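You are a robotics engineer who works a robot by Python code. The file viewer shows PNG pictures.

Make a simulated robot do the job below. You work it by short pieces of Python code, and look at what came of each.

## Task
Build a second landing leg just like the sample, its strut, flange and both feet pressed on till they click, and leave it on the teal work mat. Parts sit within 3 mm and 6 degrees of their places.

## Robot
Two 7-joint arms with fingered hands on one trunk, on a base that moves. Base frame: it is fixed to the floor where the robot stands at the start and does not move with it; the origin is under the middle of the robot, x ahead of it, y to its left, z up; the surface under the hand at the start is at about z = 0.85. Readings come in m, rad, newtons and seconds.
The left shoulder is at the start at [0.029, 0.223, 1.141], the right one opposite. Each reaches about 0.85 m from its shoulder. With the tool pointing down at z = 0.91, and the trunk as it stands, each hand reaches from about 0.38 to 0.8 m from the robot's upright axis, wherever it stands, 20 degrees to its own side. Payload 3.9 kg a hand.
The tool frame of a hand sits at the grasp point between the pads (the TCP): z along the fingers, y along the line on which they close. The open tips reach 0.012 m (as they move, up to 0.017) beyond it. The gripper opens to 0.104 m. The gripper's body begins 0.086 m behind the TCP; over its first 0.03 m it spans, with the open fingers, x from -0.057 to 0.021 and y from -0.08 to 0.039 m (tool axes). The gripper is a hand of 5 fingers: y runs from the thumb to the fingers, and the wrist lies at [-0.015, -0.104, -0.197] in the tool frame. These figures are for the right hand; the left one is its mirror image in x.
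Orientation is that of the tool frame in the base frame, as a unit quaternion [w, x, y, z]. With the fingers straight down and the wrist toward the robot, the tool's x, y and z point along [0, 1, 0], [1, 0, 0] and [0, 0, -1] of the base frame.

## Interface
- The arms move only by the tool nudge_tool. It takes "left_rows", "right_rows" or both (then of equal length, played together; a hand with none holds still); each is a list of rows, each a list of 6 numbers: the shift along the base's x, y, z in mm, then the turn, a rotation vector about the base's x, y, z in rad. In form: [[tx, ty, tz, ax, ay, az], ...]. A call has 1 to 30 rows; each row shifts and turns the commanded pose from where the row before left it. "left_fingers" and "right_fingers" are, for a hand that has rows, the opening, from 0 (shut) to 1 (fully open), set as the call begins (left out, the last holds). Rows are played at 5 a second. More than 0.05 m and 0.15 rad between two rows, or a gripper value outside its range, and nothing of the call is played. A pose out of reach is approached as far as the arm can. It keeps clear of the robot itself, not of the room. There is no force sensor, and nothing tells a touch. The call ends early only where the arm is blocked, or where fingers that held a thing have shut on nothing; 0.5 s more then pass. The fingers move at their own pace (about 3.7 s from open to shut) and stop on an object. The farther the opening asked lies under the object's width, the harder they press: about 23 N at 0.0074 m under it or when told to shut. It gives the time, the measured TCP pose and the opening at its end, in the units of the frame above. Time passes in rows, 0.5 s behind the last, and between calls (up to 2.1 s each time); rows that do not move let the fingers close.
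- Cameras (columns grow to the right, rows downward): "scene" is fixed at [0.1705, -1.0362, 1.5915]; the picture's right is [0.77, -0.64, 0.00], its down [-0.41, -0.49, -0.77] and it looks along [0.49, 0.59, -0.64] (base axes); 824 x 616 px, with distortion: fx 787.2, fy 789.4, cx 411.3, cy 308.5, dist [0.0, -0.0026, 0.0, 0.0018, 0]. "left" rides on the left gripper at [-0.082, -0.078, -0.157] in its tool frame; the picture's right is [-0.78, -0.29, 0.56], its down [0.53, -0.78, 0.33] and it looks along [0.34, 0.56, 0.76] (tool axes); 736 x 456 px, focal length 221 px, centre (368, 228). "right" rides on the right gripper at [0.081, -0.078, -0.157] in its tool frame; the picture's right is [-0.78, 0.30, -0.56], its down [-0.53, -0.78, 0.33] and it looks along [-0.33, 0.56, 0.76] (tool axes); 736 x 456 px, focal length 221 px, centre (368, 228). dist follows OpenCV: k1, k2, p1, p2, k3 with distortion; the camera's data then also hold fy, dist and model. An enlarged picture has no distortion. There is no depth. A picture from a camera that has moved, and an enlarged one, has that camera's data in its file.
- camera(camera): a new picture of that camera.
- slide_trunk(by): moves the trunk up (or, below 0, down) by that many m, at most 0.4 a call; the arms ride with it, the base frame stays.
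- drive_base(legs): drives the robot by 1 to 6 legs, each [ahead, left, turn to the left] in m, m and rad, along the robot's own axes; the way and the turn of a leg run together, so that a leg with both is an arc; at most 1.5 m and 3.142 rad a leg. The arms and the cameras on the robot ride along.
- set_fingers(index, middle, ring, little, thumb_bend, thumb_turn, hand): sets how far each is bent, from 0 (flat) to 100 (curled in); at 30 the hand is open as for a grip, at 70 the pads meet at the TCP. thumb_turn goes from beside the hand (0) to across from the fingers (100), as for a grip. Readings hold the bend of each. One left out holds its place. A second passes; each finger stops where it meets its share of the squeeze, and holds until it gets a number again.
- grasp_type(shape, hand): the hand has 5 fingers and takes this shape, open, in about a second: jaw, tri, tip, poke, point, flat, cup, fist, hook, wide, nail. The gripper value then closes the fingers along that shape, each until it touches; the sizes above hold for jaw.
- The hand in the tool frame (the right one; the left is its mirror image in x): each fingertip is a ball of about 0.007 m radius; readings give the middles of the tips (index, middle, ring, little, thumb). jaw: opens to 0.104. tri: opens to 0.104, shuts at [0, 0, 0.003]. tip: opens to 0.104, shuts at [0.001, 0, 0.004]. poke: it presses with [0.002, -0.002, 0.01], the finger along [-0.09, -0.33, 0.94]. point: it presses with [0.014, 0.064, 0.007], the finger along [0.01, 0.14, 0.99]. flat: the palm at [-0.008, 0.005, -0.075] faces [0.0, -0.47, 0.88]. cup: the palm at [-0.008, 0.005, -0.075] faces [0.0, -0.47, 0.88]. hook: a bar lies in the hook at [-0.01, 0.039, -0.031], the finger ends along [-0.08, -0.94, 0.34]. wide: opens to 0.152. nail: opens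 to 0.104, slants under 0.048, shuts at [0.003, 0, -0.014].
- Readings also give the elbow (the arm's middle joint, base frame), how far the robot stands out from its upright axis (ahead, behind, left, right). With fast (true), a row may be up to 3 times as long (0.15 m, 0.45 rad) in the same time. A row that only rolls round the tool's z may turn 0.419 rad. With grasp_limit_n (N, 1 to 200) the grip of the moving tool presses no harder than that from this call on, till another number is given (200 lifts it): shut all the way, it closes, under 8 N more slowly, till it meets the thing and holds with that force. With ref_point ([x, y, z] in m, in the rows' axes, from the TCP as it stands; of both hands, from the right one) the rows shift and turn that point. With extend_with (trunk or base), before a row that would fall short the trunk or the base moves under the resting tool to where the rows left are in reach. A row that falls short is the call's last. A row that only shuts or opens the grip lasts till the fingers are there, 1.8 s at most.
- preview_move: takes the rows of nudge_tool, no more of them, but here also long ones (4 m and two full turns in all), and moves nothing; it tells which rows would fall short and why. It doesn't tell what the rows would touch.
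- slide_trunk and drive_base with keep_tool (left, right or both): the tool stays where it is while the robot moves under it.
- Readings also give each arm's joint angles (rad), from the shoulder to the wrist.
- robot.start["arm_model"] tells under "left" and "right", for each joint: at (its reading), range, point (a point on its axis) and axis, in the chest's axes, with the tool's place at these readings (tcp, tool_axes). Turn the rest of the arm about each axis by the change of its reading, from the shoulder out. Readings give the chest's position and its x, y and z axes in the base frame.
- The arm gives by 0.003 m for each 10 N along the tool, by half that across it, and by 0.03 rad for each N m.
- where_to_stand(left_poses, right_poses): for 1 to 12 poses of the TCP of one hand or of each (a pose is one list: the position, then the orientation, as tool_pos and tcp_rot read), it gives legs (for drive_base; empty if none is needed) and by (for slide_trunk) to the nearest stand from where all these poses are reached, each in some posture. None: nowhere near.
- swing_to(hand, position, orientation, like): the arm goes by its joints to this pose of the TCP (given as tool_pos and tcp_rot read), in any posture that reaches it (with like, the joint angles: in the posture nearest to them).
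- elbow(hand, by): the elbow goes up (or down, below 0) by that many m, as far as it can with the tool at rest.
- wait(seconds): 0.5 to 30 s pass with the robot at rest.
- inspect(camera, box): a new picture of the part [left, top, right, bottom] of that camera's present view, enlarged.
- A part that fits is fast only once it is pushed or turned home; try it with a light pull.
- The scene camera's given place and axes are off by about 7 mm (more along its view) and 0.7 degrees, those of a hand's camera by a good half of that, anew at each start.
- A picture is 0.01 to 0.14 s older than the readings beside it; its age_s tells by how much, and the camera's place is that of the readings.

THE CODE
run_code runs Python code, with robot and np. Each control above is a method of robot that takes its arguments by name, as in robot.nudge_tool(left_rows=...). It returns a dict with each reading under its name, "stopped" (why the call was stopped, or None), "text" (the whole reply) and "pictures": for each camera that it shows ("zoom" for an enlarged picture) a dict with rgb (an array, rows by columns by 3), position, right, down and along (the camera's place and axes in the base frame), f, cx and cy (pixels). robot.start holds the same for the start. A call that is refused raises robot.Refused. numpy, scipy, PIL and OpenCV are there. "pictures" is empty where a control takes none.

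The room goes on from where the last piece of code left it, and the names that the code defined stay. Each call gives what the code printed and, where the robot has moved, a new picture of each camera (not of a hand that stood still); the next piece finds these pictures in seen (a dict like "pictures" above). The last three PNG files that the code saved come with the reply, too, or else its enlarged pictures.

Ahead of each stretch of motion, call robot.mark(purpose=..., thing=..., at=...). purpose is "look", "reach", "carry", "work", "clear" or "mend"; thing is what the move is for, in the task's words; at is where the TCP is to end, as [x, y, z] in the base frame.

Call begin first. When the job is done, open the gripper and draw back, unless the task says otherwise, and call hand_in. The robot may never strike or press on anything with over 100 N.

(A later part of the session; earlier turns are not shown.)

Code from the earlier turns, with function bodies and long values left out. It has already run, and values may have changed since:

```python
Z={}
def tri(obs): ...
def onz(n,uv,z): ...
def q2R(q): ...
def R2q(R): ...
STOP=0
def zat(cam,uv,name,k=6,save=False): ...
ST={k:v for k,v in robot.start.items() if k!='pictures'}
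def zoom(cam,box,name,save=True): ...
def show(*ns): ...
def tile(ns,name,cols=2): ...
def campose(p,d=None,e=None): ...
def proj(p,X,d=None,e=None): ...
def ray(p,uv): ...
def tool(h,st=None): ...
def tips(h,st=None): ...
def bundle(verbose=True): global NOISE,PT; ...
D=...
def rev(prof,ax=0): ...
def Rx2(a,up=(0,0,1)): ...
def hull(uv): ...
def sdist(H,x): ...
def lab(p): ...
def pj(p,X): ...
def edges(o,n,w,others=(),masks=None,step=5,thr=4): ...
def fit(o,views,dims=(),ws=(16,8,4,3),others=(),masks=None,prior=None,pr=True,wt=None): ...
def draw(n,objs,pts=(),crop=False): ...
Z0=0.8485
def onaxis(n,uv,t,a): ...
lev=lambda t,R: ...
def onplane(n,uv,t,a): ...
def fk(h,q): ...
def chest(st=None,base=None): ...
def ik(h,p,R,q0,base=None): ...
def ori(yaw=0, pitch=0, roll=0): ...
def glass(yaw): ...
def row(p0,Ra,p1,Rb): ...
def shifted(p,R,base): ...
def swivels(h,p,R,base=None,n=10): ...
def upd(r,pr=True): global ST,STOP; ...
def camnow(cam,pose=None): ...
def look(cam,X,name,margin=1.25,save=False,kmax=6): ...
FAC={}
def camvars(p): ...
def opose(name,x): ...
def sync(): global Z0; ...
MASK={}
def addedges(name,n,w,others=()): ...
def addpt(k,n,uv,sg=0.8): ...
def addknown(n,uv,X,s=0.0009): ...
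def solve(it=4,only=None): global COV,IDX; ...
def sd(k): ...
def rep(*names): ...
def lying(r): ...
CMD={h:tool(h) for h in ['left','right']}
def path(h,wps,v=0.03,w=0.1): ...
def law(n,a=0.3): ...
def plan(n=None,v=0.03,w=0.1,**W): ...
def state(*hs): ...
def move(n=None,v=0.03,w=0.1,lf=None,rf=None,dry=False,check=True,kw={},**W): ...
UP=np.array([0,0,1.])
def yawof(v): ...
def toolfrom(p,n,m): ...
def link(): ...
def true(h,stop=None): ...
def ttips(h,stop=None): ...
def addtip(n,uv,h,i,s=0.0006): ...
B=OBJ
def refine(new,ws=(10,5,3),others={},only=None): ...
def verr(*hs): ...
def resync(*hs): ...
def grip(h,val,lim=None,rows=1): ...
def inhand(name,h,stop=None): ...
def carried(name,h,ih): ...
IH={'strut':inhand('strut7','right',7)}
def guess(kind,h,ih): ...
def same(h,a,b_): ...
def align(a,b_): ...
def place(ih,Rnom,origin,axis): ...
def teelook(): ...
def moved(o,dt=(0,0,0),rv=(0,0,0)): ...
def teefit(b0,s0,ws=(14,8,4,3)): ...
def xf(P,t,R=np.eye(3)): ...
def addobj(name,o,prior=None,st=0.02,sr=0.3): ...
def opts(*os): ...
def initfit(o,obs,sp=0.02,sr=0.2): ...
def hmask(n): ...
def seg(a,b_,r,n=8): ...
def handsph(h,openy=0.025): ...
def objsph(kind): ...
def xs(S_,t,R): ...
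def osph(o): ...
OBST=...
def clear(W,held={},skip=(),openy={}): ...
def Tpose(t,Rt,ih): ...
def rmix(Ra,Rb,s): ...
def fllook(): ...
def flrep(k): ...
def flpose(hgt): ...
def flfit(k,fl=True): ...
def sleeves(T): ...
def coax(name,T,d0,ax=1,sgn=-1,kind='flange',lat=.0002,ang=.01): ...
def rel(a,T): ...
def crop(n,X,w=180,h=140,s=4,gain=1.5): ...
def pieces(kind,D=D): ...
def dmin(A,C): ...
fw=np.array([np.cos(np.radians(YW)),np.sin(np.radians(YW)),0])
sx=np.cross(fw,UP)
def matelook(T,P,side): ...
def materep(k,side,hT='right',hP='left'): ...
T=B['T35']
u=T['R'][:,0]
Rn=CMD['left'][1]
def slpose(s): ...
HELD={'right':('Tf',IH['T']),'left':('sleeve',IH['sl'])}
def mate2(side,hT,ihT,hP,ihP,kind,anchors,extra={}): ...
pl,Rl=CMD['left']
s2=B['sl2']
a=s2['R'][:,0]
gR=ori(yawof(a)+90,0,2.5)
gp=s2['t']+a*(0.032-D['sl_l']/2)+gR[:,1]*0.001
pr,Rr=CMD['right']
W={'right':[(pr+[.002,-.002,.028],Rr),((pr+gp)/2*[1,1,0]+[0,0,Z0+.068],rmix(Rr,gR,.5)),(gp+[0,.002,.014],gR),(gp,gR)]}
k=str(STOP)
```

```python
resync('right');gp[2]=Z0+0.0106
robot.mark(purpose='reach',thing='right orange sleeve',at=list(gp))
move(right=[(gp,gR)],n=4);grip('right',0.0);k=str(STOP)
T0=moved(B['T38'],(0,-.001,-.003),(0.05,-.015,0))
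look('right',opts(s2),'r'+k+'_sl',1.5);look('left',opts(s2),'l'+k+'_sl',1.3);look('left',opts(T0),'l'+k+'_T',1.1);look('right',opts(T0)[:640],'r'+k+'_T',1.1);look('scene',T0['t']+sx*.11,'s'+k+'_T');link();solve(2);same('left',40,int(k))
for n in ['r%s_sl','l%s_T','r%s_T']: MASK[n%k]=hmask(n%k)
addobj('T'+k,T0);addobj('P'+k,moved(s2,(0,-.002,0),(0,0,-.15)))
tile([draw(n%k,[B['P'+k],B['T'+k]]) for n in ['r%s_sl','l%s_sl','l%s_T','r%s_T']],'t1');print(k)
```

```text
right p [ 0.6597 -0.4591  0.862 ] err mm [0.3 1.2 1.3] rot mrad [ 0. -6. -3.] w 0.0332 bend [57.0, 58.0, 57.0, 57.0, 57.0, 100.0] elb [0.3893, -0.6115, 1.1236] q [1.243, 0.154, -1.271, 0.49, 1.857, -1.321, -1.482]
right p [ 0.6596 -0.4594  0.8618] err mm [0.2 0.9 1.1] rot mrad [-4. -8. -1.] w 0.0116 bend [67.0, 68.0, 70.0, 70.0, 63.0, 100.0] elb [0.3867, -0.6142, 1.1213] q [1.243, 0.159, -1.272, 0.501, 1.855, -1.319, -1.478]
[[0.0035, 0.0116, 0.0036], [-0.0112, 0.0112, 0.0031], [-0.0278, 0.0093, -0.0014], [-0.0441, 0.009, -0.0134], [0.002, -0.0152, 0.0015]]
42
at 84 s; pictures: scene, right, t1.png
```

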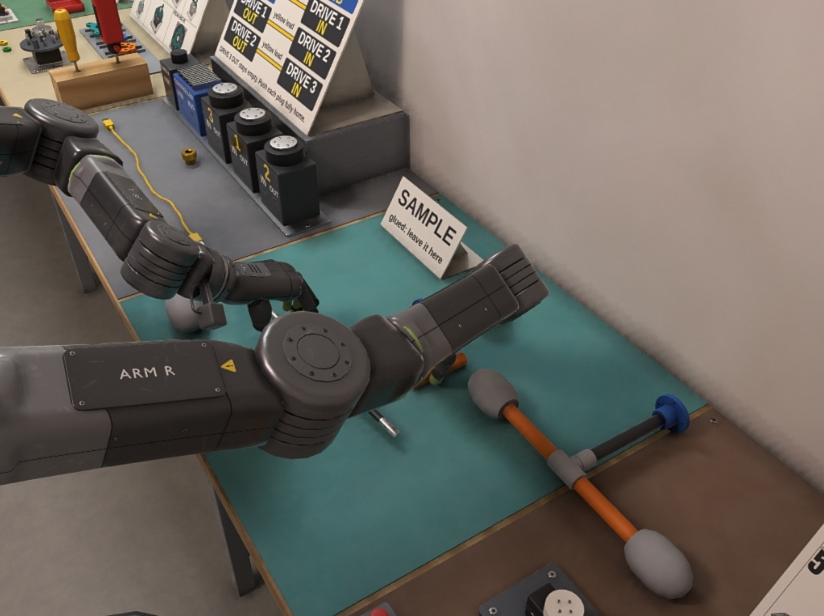

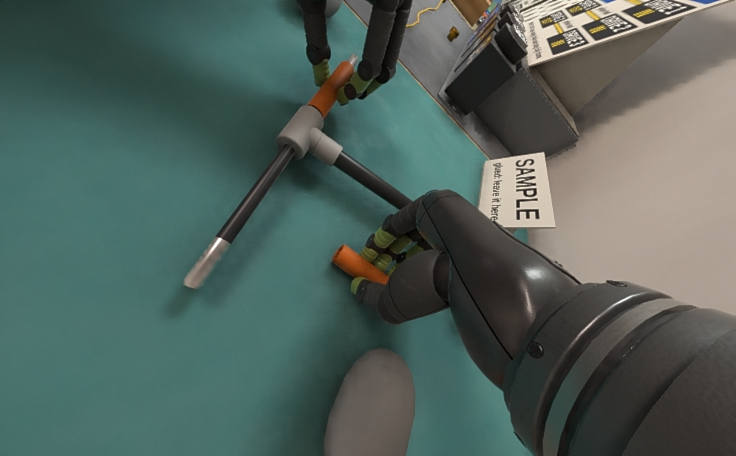

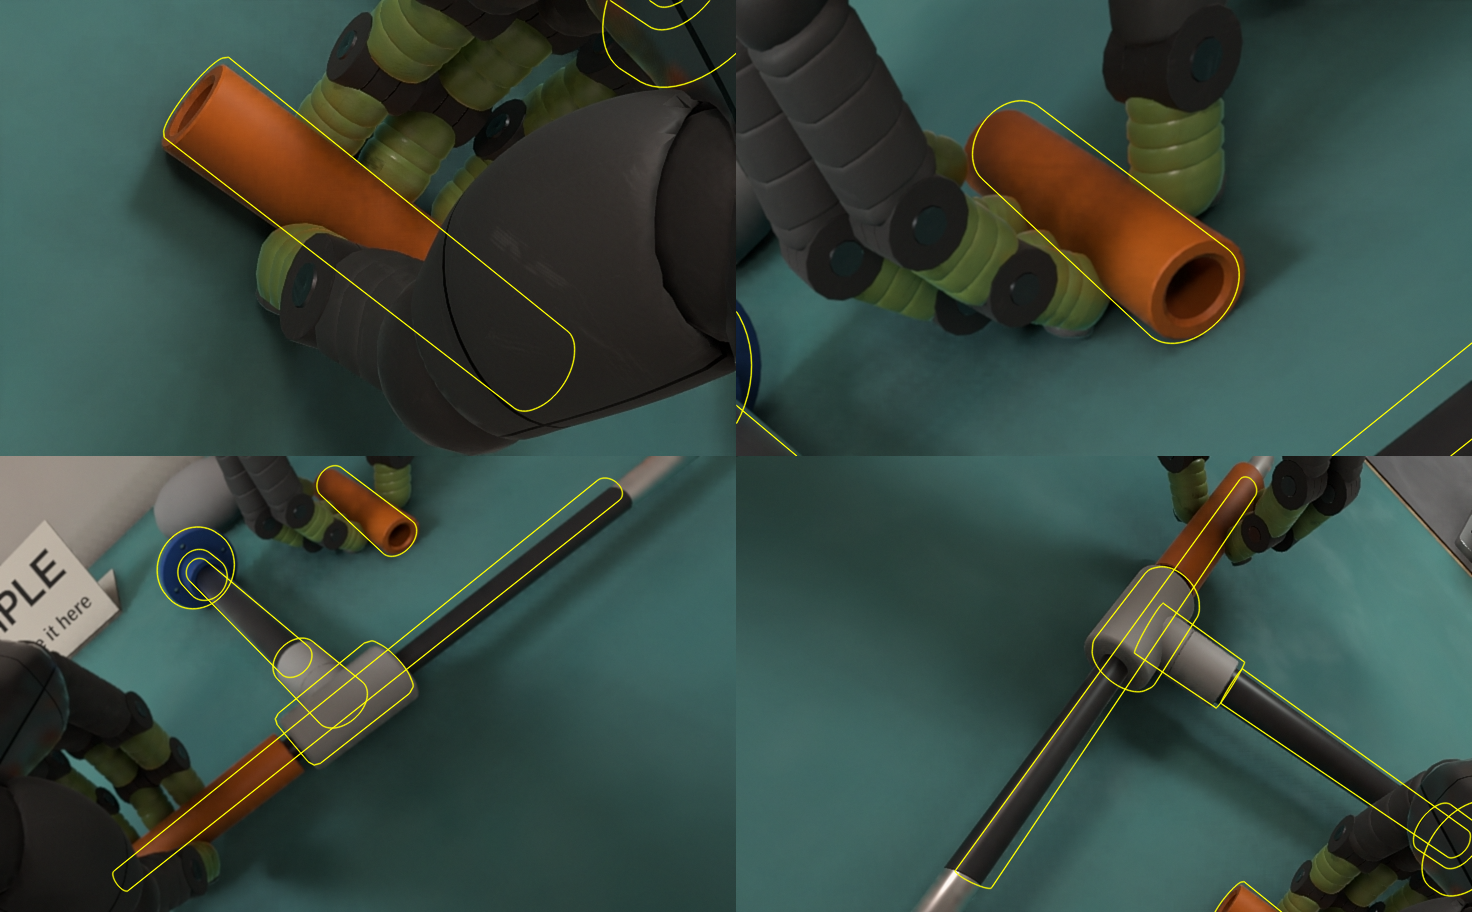

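```python
def dummy(name,T,side,kind='sleeve',s=None):
    t=B[T];B[name]=dict(kind=kind,t=t['t']+t['R'][:,0]*side*(s or (.069 if kind=='sleeve' else .111)),R=Rx2(t['R'][:,0]*side));return name
MASK['l42_sl']=[[(150,130),(228,130),(235,200),(375,270),(375,340),(150,340)],(385,90,495,215)];MASK['r42_T']+=[(600,300,736,456)];MASK['s42_T']=[(0,0,310,613),(0,0,824,130)]
refine({'T42':['l42_T','r42_T','s42_T'],'P42':['r42_sl','l42_sl']},ws=(14,8,4,3),others={'T42':[dummy('dL','T42',-1)]})
IH['slR']=materep('42',1,hP='right');OBST.pop('sl2');resync()
T=B['T42'];u=T['R'][:,0];u0=u*[1,1,0]/np.linalg.norm(u[:2]);A=align(u,u0);piv=T['t']-u*.075;pl,Rl=CMD['left'];dz=Z0+.029-piv[2];print(piv,dz)
pl1,Rl1=piv+A@(pl-piv)+UP*dz,A@Rl;T1=dict(kind='Tf',t=piv+u0*.075+UP*dz,R=A@T['R']);OBST['T']=osph(T1);IH['TL']=inhand('T42','left')
pr1,Rr1=place(IH['slR'],ori(yawof(u0)+90,-12),T1['t']+u0*(.141+.014+D['sl_l']/2),u0);pr,Rr=CMD['right'];print(pr1)
W={'right':[(pr+[-.006,-.004,.03],rmix(Rr,Rr1,.05)),(pr1+[.035,.01,.035],rmix(Rr,Rr1,.7)),(pr1+[.006,-.008,.01],Rr1),(pr1,Rr1)],'left':[(pl1,Rl1)]}
clear(W,{'right':('sleeve',IH['slR'])},openy={'left':.014,'right':.014})
robot.mark(purpose='carry',thing='right orange sleeve to the right end of the cross bar',at=list(pr1))
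move(**W);print(ST['left_fingertips'],ST['right_fingertips'])
k=mate2(1,'left',IH['TL'],'right',IH['slR'],'sleeve',None)
tile([draw(n%k,[B['T'+k],B['P'+k]]) for n in ['l%s_m','r%s_m','l%s_T','r%s_T']],'t1');print(k)
```

```text
T42 l42_T 195 med px 1.45 | T42 r42_T 217 med px 0.32 | T42 s42_T 19 med px 0.49 | P42 r42_sl 102 med px 0.2 | P42 l42_sl 89 med px 0.2 | cost 1893
T [ 0.5501 -0.3855  0.876 ] [ 0.051  -0.9985 -0.0215] [ 0.9987  0.0511 -0.0031]
mouth in T frame [ 76.79  74.53 -14.04] axis [0.146 0.989 0.004]
left true [ 0.547  -0.3107  0.8849] -cmd [-0.6  0.6  1.6] [ 2.1  2.6 -4.2]
right true [ 0.6599 -0.4588  0.8621] -cmd [0.5 1.5 1.5] [-2.6 -7.5 -2.7]
P in hand [-0.0119 -0.0034  0.0018] [-0.9946 -0.0982 -0.0335]
[ 0.5462 -0.3106  0.8776] 0.0015195782956944903
[ 0.5622 -0.5716  0.8807]
left-T -2@0.33; right-mat -2@0.00; right_load-mat 1@0.00; right_load-sample 5@0.33; right_load-T 12@1.00; right-sample 16@0.43; left-mat 19@0.00; right-T 21@0.00
right p [ 0.5622 -0.5721  0.8821] err mm [-0.  -0.5  1.4] rot mrad [ 8.  2. -6.] w 0.0114 bend [68.0, 68.0, 69.0, 70.0, 63.0, 100.0] elb [0.2822, -0.804, 1.1552] q [1.267, 0.848, -1.541, 1.71, 1.082, -1.021, 0.756]
left p [ 0.5473 -0.3108  0.8865] err mm [ 0.3 -0.2  0.1] rot mrad [-2. -4.  6.] w 0.0109 bend [66.0, 68.0, 70.0, 69.0, 65.0, 100.0] elb [0.3849, 0.0277, 1.0824] q [1.059, 0.572, -1.585, 2.04, 0.148, -1.424, 1.552]
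[[-0.0051, 0.0131, 0.0032], [0.0111, 0.0111, 0.0024], [0.0262, 0.007, -0.0009], [0.0423, 0.0103, -0.0126], [-0.0002, -0.0147, 0.0031]] [[0.0065, 0.0112, 0.0027], [-0.0105, 0.0098, 0.0027], [-0.0277, 0.0089, 0.0007], [-0.0441, 0.009, -0.0134], [-0.0002, -0.0166, 0.002]]
43
at 89 s; pictures: scene, right, t1.png
```

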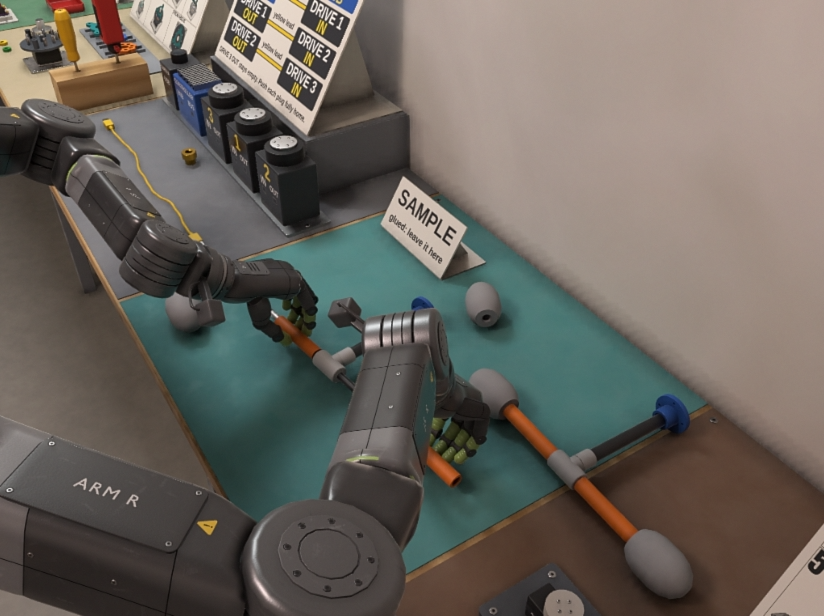

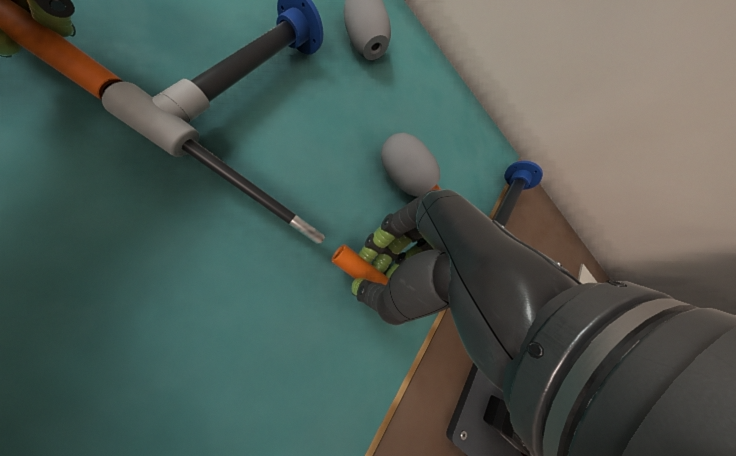

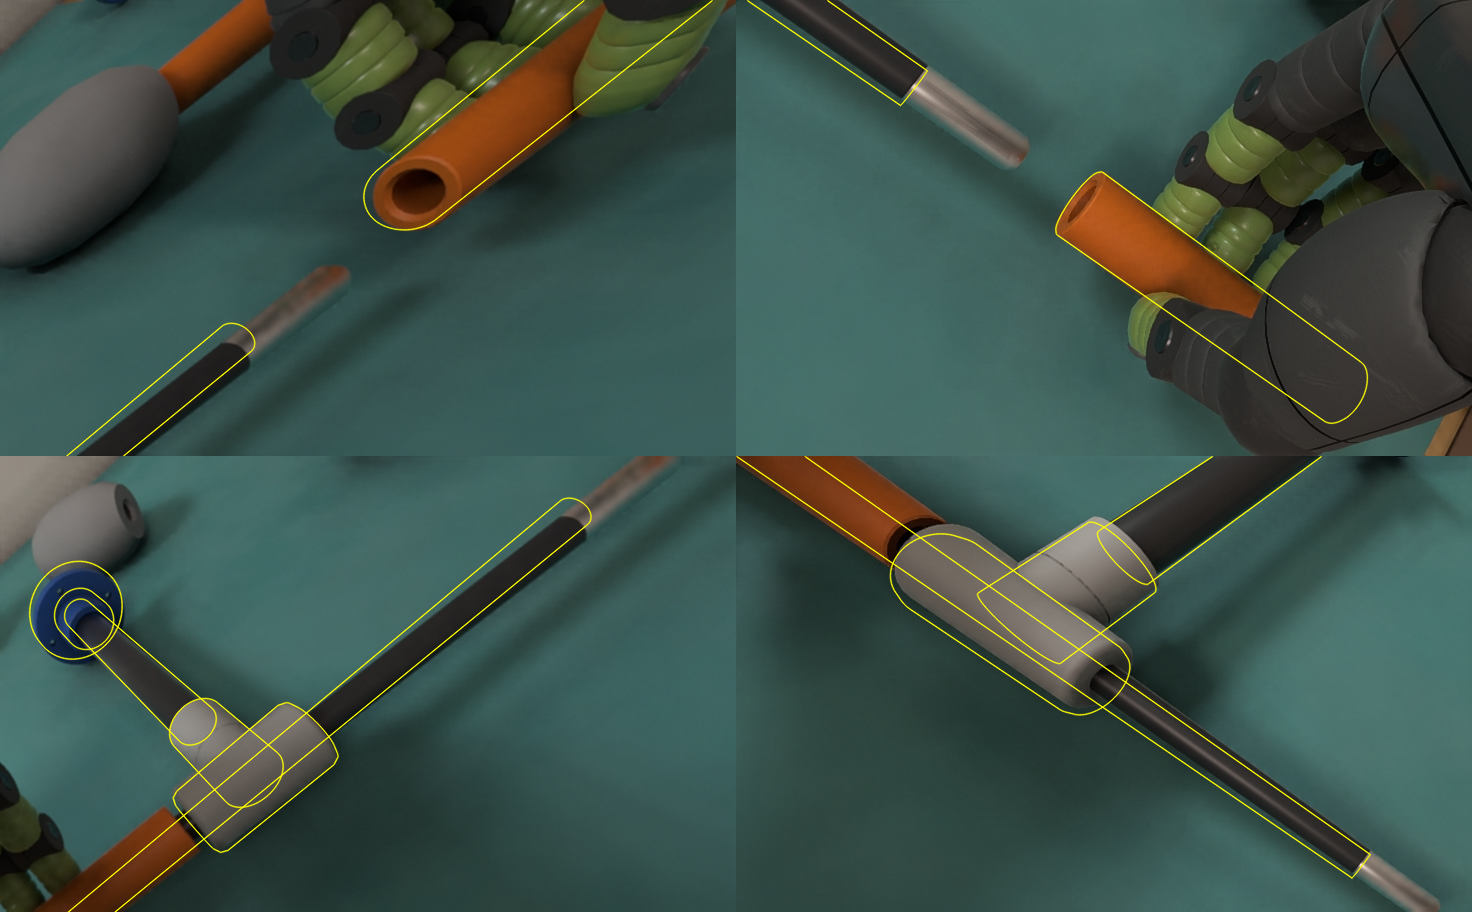

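```python
def drop(name):
    for q in [q for q in FAC if q[0]=='e' and q[1]==name]: del FAC[q]
drop('T42');solve(2)
o=initfit(B['T43'],[((.11,0,0),'l43_m',(234,358)),((.11,0,0),'r43_m',(178,82)),((.11,0,0),'l43_T',(571,75)),((0,0,0),'r43_T',(285,168)),((0,0,0),'l43_T',(254,324)),((0,.17,0),'l43_T',(77,160))])
addobj('T43',o);MASK['l43_m']=[(570,0,736,120),[(270,0),(600,0),(390,150),(330,150)]]
look('right',opts(B['foot2']),'r43_f2');look('right',opts(B['sfl']),'r43_sfl');look('right',B['T43']['t']+fw*.16,'r43_fl',kmax=4);look('scene',B['T43']['t'],'s43_T');look('scene',B['P43']['t']+sx*.02,'s43_m')
u_=pj(Z['s43_T'],B['T43']['t'])[0];MASK['s43_T']=[(u_[0]+125,0,824,613)]
u_=pj(Z['s43_m'],B['P43']['t']+B['P43']['R'][:,0]*.02)[0];MASK['s43_m']=[(0,0,u_[0]-20,613),(0,0,824,u_[1]-20)]
refine({'T43':['l43_m','l43_T','r43_m','r43_T','r43_fl','s43_T'],'P43':['l43_m','r43_m','s43_m'],'foot2':['r43_f2'],'sfl':['r43_sfl']},ws=(14,8,4,3),others={'T43':[dummy('dL','T43',-1)],'sfl':['sT']})
IH['slR']=materep('43',1,hP='right')
tile([draw(n,[B['T43'],B['P43']]) for n in ['l43_m','r43_fl']],'t1')
```

```text
init res 5.625888764648778
T43 l43_m 72 med px 0.12 | T43 l43_T 303 med px 0.19 | T43 r43_m 61 med px 0.24 | T43 r43_T 296 med px 0.22 | T43 r43_fl 221 med px 0.2 | T43 s43_T 111 med px 0.28 | P43 l43_m 105 med px 0.24 | P43 r43_m 75 med px 0.1 | P43 s43_m 64 med px 0.1 | foot2 r43_f2 149 med px 0.33 | sfl r43_sfl 107 med px 0.09 | cost 1889
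T [ 0.5518 -0.3857  0.878 ] [ 0.06   -0.9969 -0.0503] [ 0.9978  0.0613 -0.0248]
mouth in T frame [155.54  -3.51   9.78] axis [ 1.    -0.025  0.001]
left true [ 0.5468 -0.3107  0.8857] -cmd [-0.2 -0.1 -0.7] [-4.1 -4.   6.1]
right true [ 0.5619 -0.5725  0.8812] -cmd [-0.3 -0.9  0.5] [ 7.8  2.8 -6.3]
P in hand [-0.0122 -0.0035  0.0033] [-0.9951 -0.0988  0.0087]
at 89 s; pictures: t1.png
```

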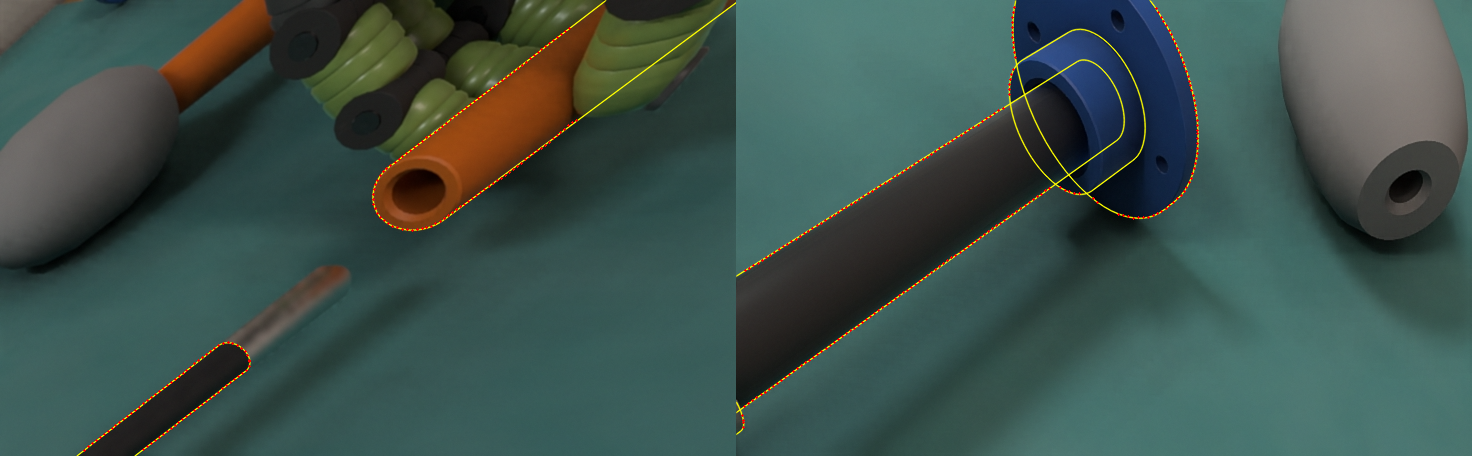

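```python
resync();T=B['T43'];u=T['R'][:,0];Rn=CMD['right'][1];IH['TL']=inhand('T43','left');OBST['T']=osph(T)
def slpose(s): return place(IH['slR'],Rn,T['t']+u*(s+D['sl_l']/2),u)
clear({'right':[slpose(.144),slpose(.023)]},openy={'left':.024,'right':.014})
robot.mark(purpose='carry',thing='right orange sleeve onto the cross bar',at=list(slpose(.023)[0]))
move(right=[slpose(.147),slpose(.141),slpose(.124)],n=9)
k=mate2(1,'left',IH['TL'],'right',IH['slR'],'sleeve',None)
tile([draw(n%k,[B['T'+k],B['P'+k]]) for n in ['l%s_m','r%s_m']],'t1')
```

```text
right-T -6@0.62; right-mat 4@0.15; right-left 35@1.00
right p [ 0.5651 -0.5392  0.8701] err mm [ 1.1  1.1 -2.8] rot mrad [-4. -1.  2.] w 0.0105 bend [68.0, 68.0, 70.0, 70.0, 63.0, 100.0] elb [0.296, -0.7887, 1.143] q [1.246, 0.773, -1.545, 1.695, 1.037, -1.031, 0.796]
at 91 s; pictures: scene, right, t1.png
```

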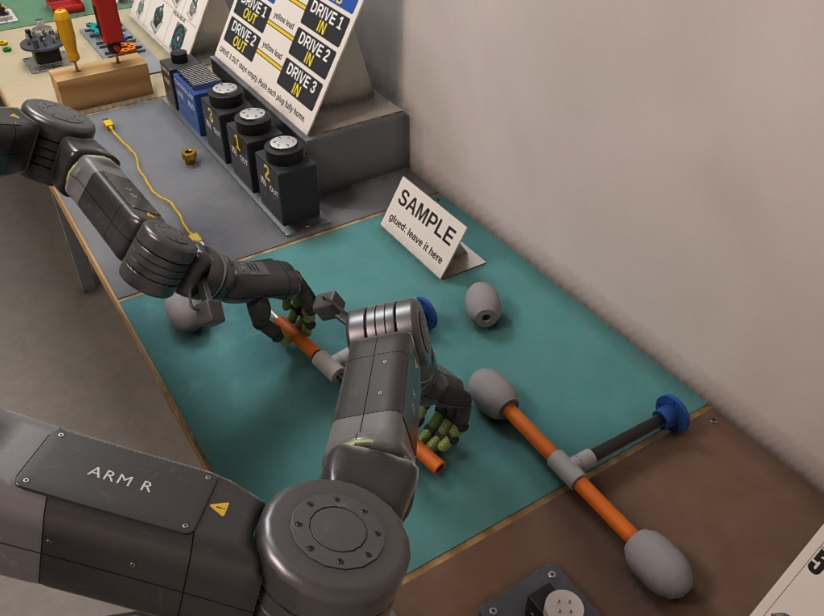

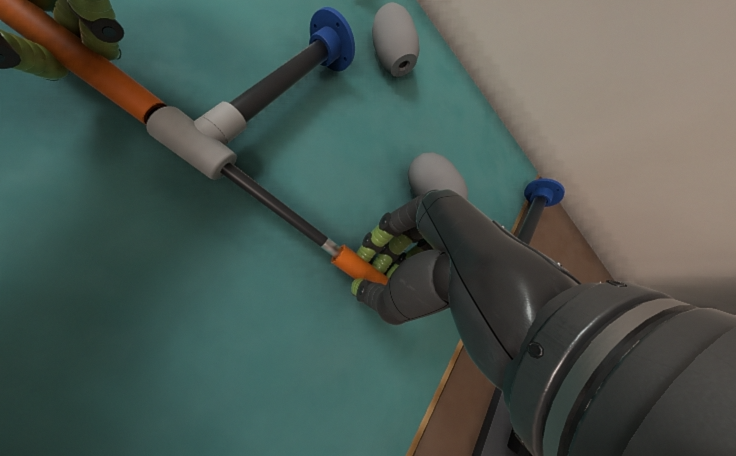

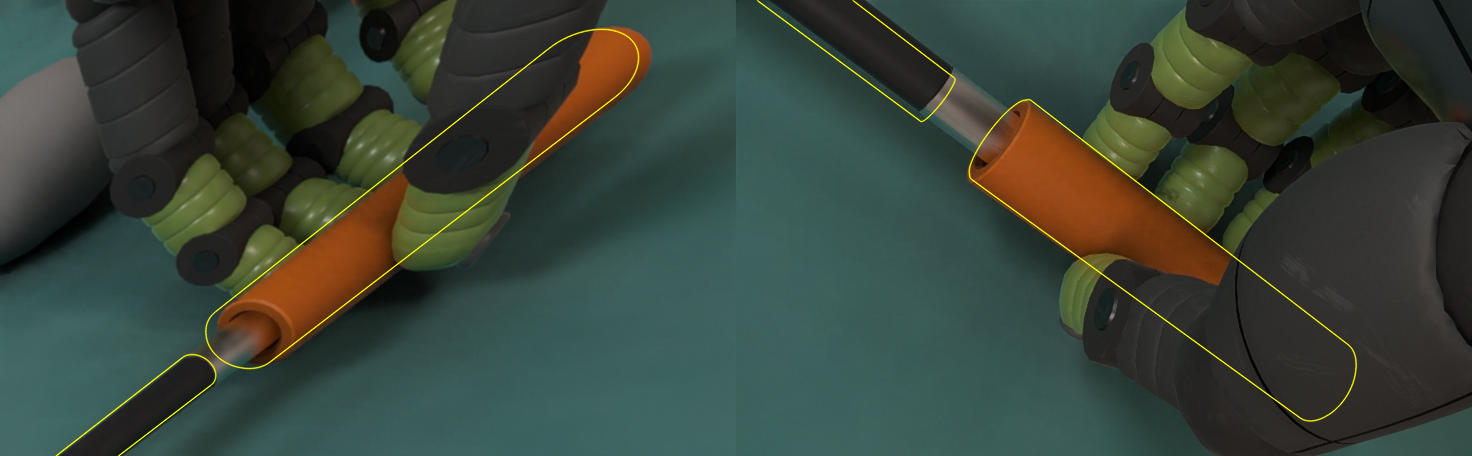

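```python
p1,R1=slpose(.0225)
move(right=[(p1+[-.0008,-.0005,.003],R1)],n=10);print(ST['right_fingertips'],ST['left_fingertips'])
k=mate2(1,'left',IH['TL'],'right',IH['slR'],'sleeve',None)
look('right',opts(B['foot2']),'r%s_f2'%k);look('right',B['T43']['t']+fw*.16,'r%s_fl'%k,kmax=4)
tile([draw(n%k,[B['T'+k],B['P'+k]]) for n in ['l%s_T','r%s_T']],'t1')
```

```text
right p [ 0.557  -0.44    0.8802] err mm [-0.1 -0.4 -0.8] rot mrad [-4.  2.  2.] w 0.0106 bend [67.0, 68.0, 70.0, 70.0, 63.0, 100.0] elb [0.3432, -0.734, 1.132] q [1.257, 0.557, -1.548, 1.717, 0.937, -1.166, 1.019]
[[0.0056, 0.0117, 0.0031], [-0.0116, 0.0096, 0.0028], [-0.0273, 0.0075, -0.0009], [-0.0441, 0.009, -0.0134], [0.0002, -0.0155, 0.002]] [[-0.0051, 0.0131, 0.0032], [0.0111, 0.0111, 0.0024], [0.0288, 0.0082, -0.0012], [0.0423, 0.0103, -0.0126], [-0.0002, -0.0147, 0.0031]]
at 94 s; pictures: scene, right, t1.png
```

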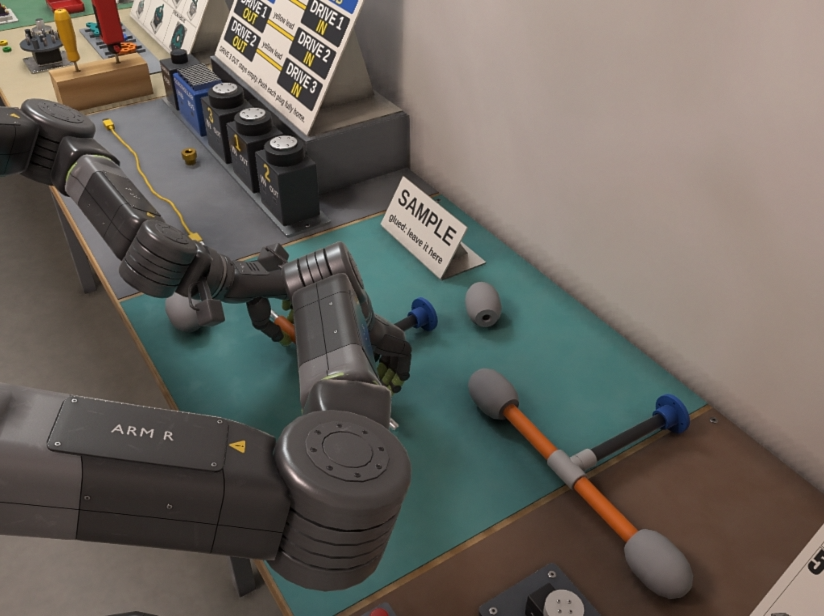

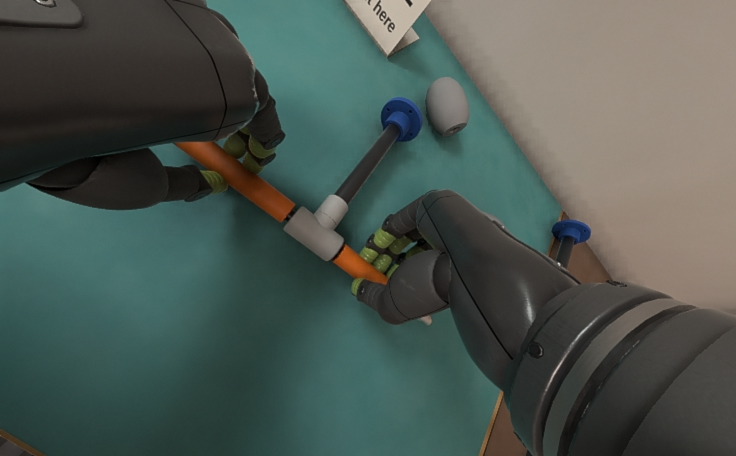

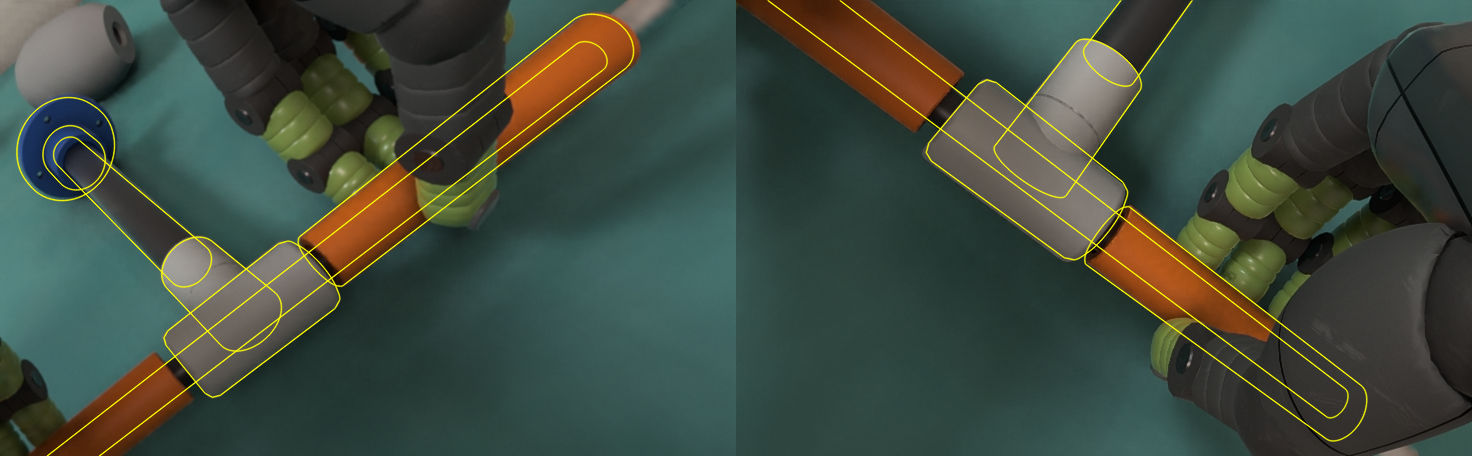

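```python
same('left',43,45)
MASK['l45_T']+=[[(395,0),(512,0),(512,130),(500,225),(440,232),(395,190)],(325,150,400,200)];MASK['l45_m']=[]
look('right',B['T45']['t']-sx*.06,'r45_L',kmax=3.5);look('left',B['T45']['t']-sx*.06,'l45_L',kmax=5);MASK['l45_L']=hmask('l45_L')
u_=pj(Z['r45_L'],ttips('left'));MASK['r45_L']=[(0,0,u_[4,0]+60,456),(0,0,u_[0,0]+50,u_[0,1]+45)]
addobj('PL45',carried('sl1','left',IH['sl']));dummy('dL','T45',-1,s=.071);dummy('dR','T45',1)
refine({'T45':['l45_T','r45_T','r45_fl'],'P45':['l45_T','r45_T','r45_m'],'PL45':['r45_L','l45_L'],'foot2':['r45_f2']},ws=(10,6,4,3),others={'T45':['dL','dR']})
IH['slR']=materep('45',1,hP='right');ih=inhand('PL45','left');print(ih[0],ih[1][:,0],rel('PL45','T45'))
```

```text
T45 l45_T 176 med px 0.45 | T45 r45_T 135 med px 0.23 | T45 r45_fl 183 med px 0.35 | P45 l45_T 115 med px 0.25 | P45 r45_T 69 med px 0.13 | P45 r45_m 107 med px 0.22 | PL45 r45_L 87 med px 0.33 | PL45 l45_L 151 med px 0.16 | foot2 r45_f2 194 med px 0.45 | cost 2002
T [ 0.5508 -0.3849  0.8788] [ 0.0481 -0.9983 -0.034 ] [ 0.9983  0.0492 -0.0303]
mouth in T frame [25.45 -0.13  0.9 ] axis [ 1.    -0.002 -0.006]
left true [ 0.5469 -0.3103  0.8854] -cmd [ 0.1  0.5 -0.4] [ 0.2  1.  -0.3]
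right true [ 0.5563 -0.4407  0.8803] -cmd [-0.8 -1.2 -0.7] [-3.7  1.3  2.8]
P in hand [-0.0128 -0.0038  0.0032] [-0.9932 -0.1163  0.0056]
[-0.0048  0.      0.004 ] [ 0.9788 -0.1816 -0.0944] (array([-69.82,  -0.24,   0.34]), array([-1.   , -0.014, -0.002]))
at 94 s; pictures: 359_zoom.png, 360_zoom.png
```

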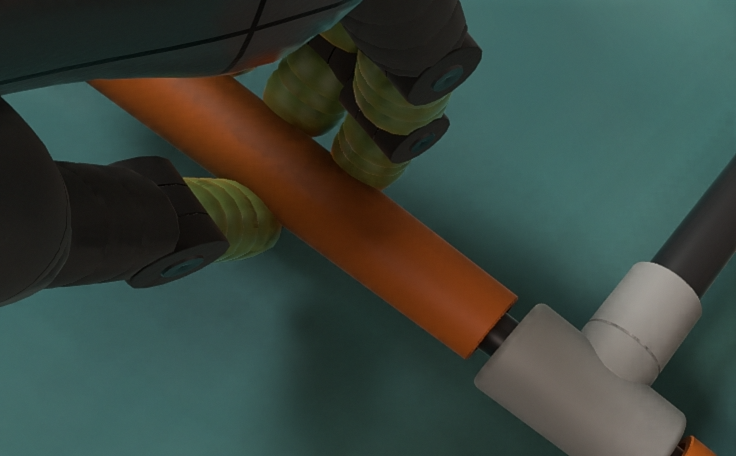

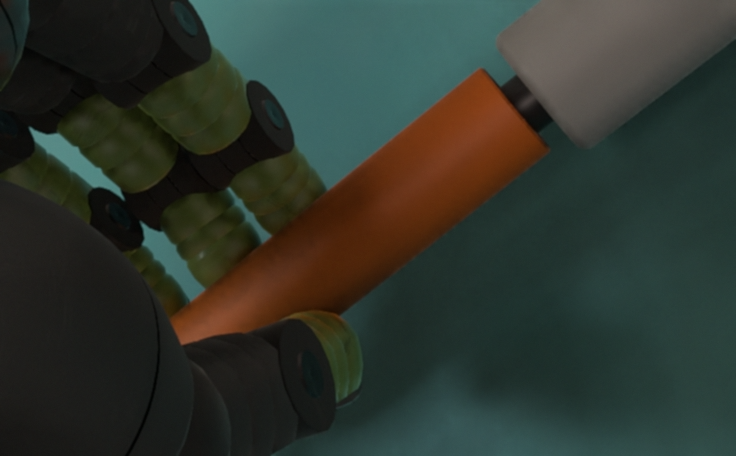

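```python
resync();T=B['T45'];IH['TR']=inhand('T45','right');OBST['T']=np.r_[osph(T),osph(B['PL45'])]
f2=B['foot2'];a=f2['R'][:,0];gR=ori(yawof(a)-90,12);gp=f2['t']+a*0.028-gR[:,2]*0.001;pl,Rl=CMD['left'];print(gp)
hv=gp+UP*0.048-gR[:,1]*0.008
W={'left':[(pl+[0,.012,.03],Rl),(pl+[.06,.065,.062],ori(-14,12)),(pl+[.17,.03,.068],ori(-26,12)),(hv+[-.015,.035,.022],gR),(hv,gR)]}
clear(W,openy={'left':.04,'right':.014})
def armclear(h,W):
    f=path(h,W[h])[0];q=np.array(ST[h+'_joint angles']);g={'left':'right','right':'left'}[h];out=[]
    po,Ro=W[g][-1] if g in W else CMD[g]
    C=np.r_[xs(handsph(g,.02),po,Ro),seg(ST[g+'_elbow'],po+Ro@[0,-.104,-.197],.045)]
    for s in np.linspace(0,1,9):
        p,R=f(s);q,e,el=ik(h,p,R,q);out.append((round(dmin(seg(el,p+R@[0,-.104,-.197],.045),C)*1000),round(e)))
    print('forearm clearance, ik err',out,q.round(2))
armclear('left',W);move(dry=True,**W)
W2={'left':W['left']+[(gp,gR)]};clear(W2,openy={'left':.04,'right':.014});armclear('left',W2);move(dry=True,**W2)
```

```text
[ 0.7984 -0.4132  0.875 ]
left-right 13@0.18; left-mat 13@0.00; left-T 19@0.03; left-foot2 24@1.00; left-sign 38@0.83
forearm clearance, ik err [(55, 0), (68, 0), (92, 0), (100, 0), (108, 0), (119, 0), (121, 0), (114, 0), (85, 0)] [ 1.32  0.06 -1.46  0.65  1.22 -0.57  0.16]
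PREVIEW 15 every row is in reach
left fingertips at the last pose, as now bent (base frame): [[0.8, -0.421, 0.921], [0.808, -0.407, 0.921], [0.814, -0.39, 0.924], [0.823, -0.378, 0.935], [0.781, -0.401, 0.915]]
left-mat 4@1.00; left-foot2 5@0.98; left-right 13@0.15; left-T 18@0.98; left-sign 38@0.75
forearm clearance, ik err [(55, 0), (71, 0), (96, 0), (102, 0), (113, 0), (121, 0), (119, 0), (90, 0), (58, 0)] [ 1.25 -0.11 -1.34  0.31  1.36 -0.49 -0.19]
PREVIEW 17 every row is in reach
left fingertips at the last pose, as now bent (base frame): [[0.807, -0.426, 0.875], [0.814, -0.411, 0.874], [0.82, -0.395, 0.878], [0.829, -0.383, 0.889], [0.787, -0.406, 0.869]]
at 94 s; pictures: scene
```

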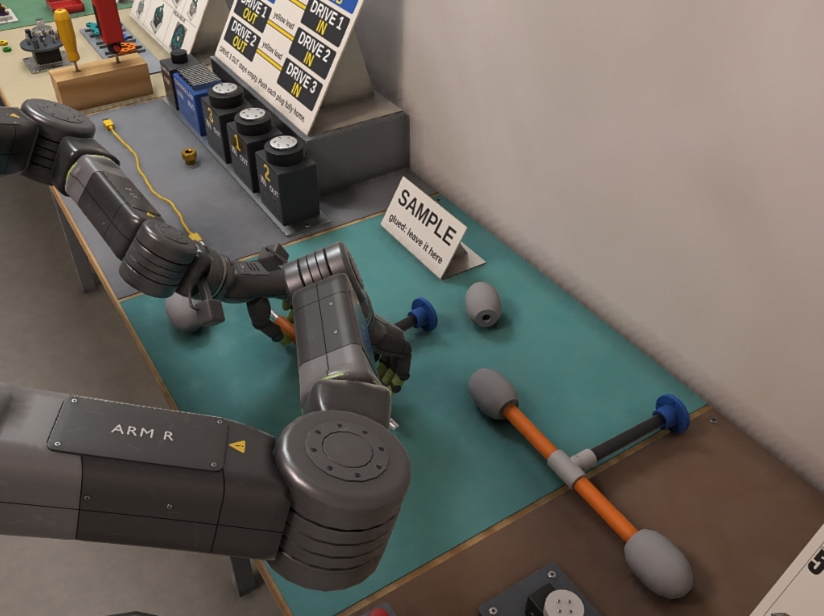

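```python
def clear(W,held={},skip=(),openy={},need=None):
    Fs={h:path(h,x)[0] for h,x in W.items()};best={}
    for s in np.linspace(0,1,51):
        bod={}
        for h in ['left','right']:
            p,R=Fs[h](s) if h in Fs else CMD[h];bod[h]=xs(handsph(h,openy.get(h,.025)),p,R)
            if h in held: k,ih=held[h];bod[h+'_load']=xs(objsph(k),p+R@ih[0],R@ih[1])
        for a,A in bod.items():
            if a.split('_')[0] not in Fs: continue
            ds={'mat':(A[:,2]-A[:,3]).min()-Z0}
            for c,C in list(OBST.items())+[(c,C) for c,C in bod.items() if c.split('_')[0]!=a.split('_')[0]]:
                if c not in skip: ds[c]=dmin(A,C)
            for c,d in ds.items():
                if d<best.get((a,c),(9,))[0]: best[a,c]=(d,s)
    print('; '.join('%s-%s %.0f@%.2f'%(a,c,d*1000,s) for (a,c),(d,s) in sorted(best.items(),key=lambda x:x[1]) if d<0.045))
    if need and any(d<need and 0.08<s<0.92 for d,s in best.values()): raise RuntimeError('too close on the way')
W={'left':[(pl+[-.003,.02,.026],Rl),(pl+[.012,.085,.048],ori(-12,12)),(pl+[.12,.085,.064],ori(-24,12)),(hv+[-.02,.05,.02],gR),(hv,gR)]}
clear(W,openy={'left':.04,'right':.014},need=.02)
robot.mark(purpose='clear',thing='left orange sleeve',at=list(pl+[-.003,.02,.026]))
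grip('left',0.3)
robot.mark(purpose='reach',thing='left foot',at=list(hv))
move(lf=0.62,**W);k=str(STOP);print(ST['left_fingertips'])
look('left',opts(f2),'l'+k+'_f',1.4);look('right',np.r_[opts(f2),tips('left')],'r'+k+'_f',1.2);look('left',opts(B['sfl']),'l'+k+'_sfl');look('right',opts(B['sfl']),'r'+k+'_sfl');link()
MASK['l'+k+'_f']=hmask('l'+k+'_f');same('right',45,int(k));refine({'foot2':['l'+k+'_f'],'sfl':['l'+k+'_sfl','r'+k+'_sfl']},ws=(14,6,3),others={'sfl':['sT']});verr()
tile([draw(n,[f2,T],ttips('left')) for n in ['l'+k+'_f','r'+k+'_f']],'t1')
```

```text
left-mat 13@0.00; left-T 20@0.02; left-foot2 24@1.00; left-right 27@0.08; left-sign 34@0.84
left p [ 0.547  -0.3097  0.8855] err mm [0.1 0.6 0.1] rot mrad [ 0. -2. -0.] w 0.0321 bend [59.0, 58.0, 59.0, 58.0, 58.0, 100.0] elb [0.3864, 0.0291, 1.0792] q [1.058, 0.572, -1.585, 2.04, 0.145, -1.424, 1.553]
[[-0.0061, 0.0217, 0.0031], [0.0111, 0.0225, 0.0042], [0.0279, 0.023, -0.0007], [0.043, 0.0248, -0.0121], [0.0001, -0.0241, 0.0031]]
left p [ 0.7925 -0.4093  0.9219] err mm [ 0.6 -0.5  0.5] rot mrad [ 0. -2. -5.] w 0.0622 bend [45.0, 46.0, 45.0, 45.0, 47.0, 100.0] elb [0.4435, -0.137, 1.1487] q [1.349, 0.068, -1.539, 0.675, 1.264, -0.55, 0.19]
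[[-0.0058, 0.0393, 0.0039], [0.0105, 0.0396, 0.0039], [0.0281, 0.0399, -0.0003], [0.0425, 0.0406, -0.0113], [-0.0002, -0.0397, 0.0033]]
foot2 l47_f 147 med px 0.48 | sfl l47_sfl 129 med px 0.14 | sfl r47_sfl 101 med px 0.13 | cost 2035
left true [ 0.7918 -0.4099  0.9218] -cmd [-0.2 -1.1  0.4] [ 1.8 -2.1 -4.2]
right true [ 0.5563 -0.4407  0.8804] -cmd [-0.  -0.   0.1] [-0.2 -0.3 -0.1]
at 99 s; pictures: scene, left, t1.png
```

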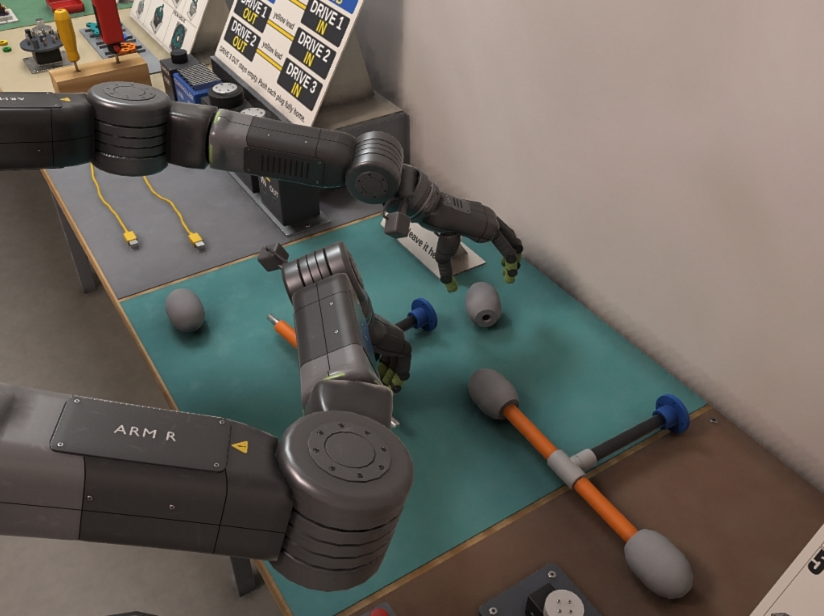

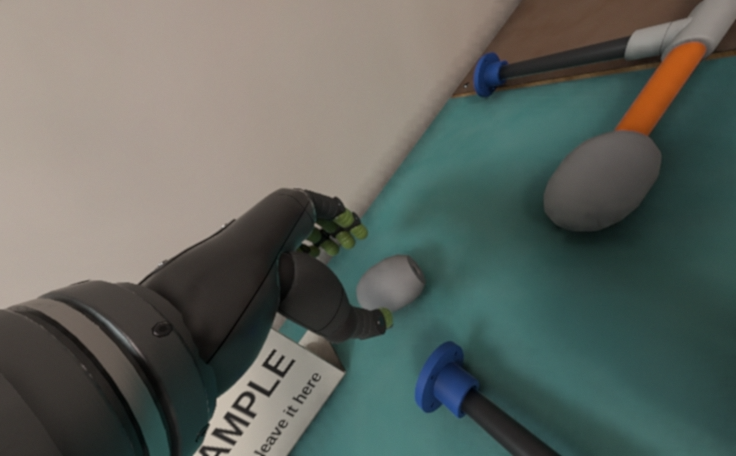

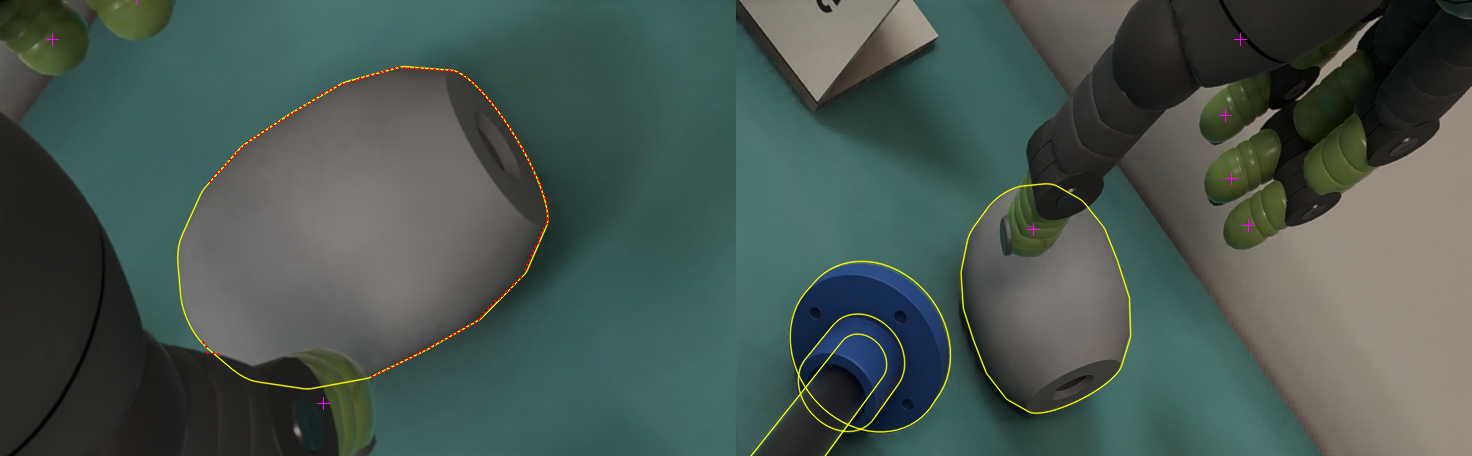

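```python
resync('left');f2=B['foot2'];gp=f2['t']+f2['R'][:,0]*0.028-gR[:,2]*0.001+gR[:,1]*.0005
robot.mark(purpose='reach',thing='left foot',at=list(gp))
move(left=[(gp,gR)],n=7);grip('left',0.0);k=str(STOP)
look('left',opts(f2),'l'+k+'_f',1.4);look('right',opts(f2),'r'+k+'_f',1.5);look('scene',opts(f2),'s'+k+'_f',1.5);look('left',opts(B['sfl']),'l'+k+'_sfl');look('right',opts(B['sfl']),'r'+k+'_sfl')
look('right',xf(np.array([[-.145,0,0],[.03,0,0],[0,.05,0]]),T['t'],T['R']),'r'+k+'_T',1.1);look('scene',T['t']-sx*.1,'s'+k+'_T');look('right',T['t']+fw*.15,'r'+k+'_fl');look('left',T['t']+fw*.15,'l'+k+'_fl',kmax=3.5)
link();same('right',45,int(k));refine({'sfl':['l'+k+'_sfl','r'+k+'_sfl']},ws=(14,6,3),others={'sfl':['sT']});verr()
tile([draw(n%k,[f2,T]) for n in ['l%s_f','r%s_f']],'t1');print(k)
```

```text
left p [ 0.7977 -0.4127  0.8758] err mm [-1.2  0.8  0.8] rot mrad [ 1. -0.  4.] w 0.0622 bend [45.0, 46.0, 45.0, 45.0, 47.0, 100.0] elb [0.4281, -0.1818, 1.1284] q [1.265, -0.079, -1.44, 0.368, 1.393, -0.476, -0.108]
left p [ 0.7996 -0.4139  0.8743] err mm [ 0.7 -0.4 -0.7] rot mrad [-0. -1.  4.] w 0.0394 bend [53.0, 54.0, 57.0, 59.0, 55.0, 100.0] elb [0.4295, -0.1798, 1.1262] q [1.264, -0.075, -1.443, 0.375, 1.389, -0.475, -0.103]
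[[-0.0058, 0.0296, 0.0039], [0.01, 0.0277, 0.0038], [0.0278, 0.0255, 0.0005], [0.043, 0.024, -0.0123], [-0.0014, -0.0283, 0.0032]]
sfl l49_sfl 151 med px 0.3 | sfl r49_sfl 100 med px 0.11 | cost 2059
left true [ 0.7991 -0.4131  0.8745] -cmd [ 0.3  0.4 -0.5] [ 1.4 -0.5  3.7]
right true [ 0.5561 -0.4407  0.8803] -cmd [-0.2  0.1  0. ] [ 0.1 -0.1 -0.5]
49
at 103 s; pictures: scene, left, t1.png
```

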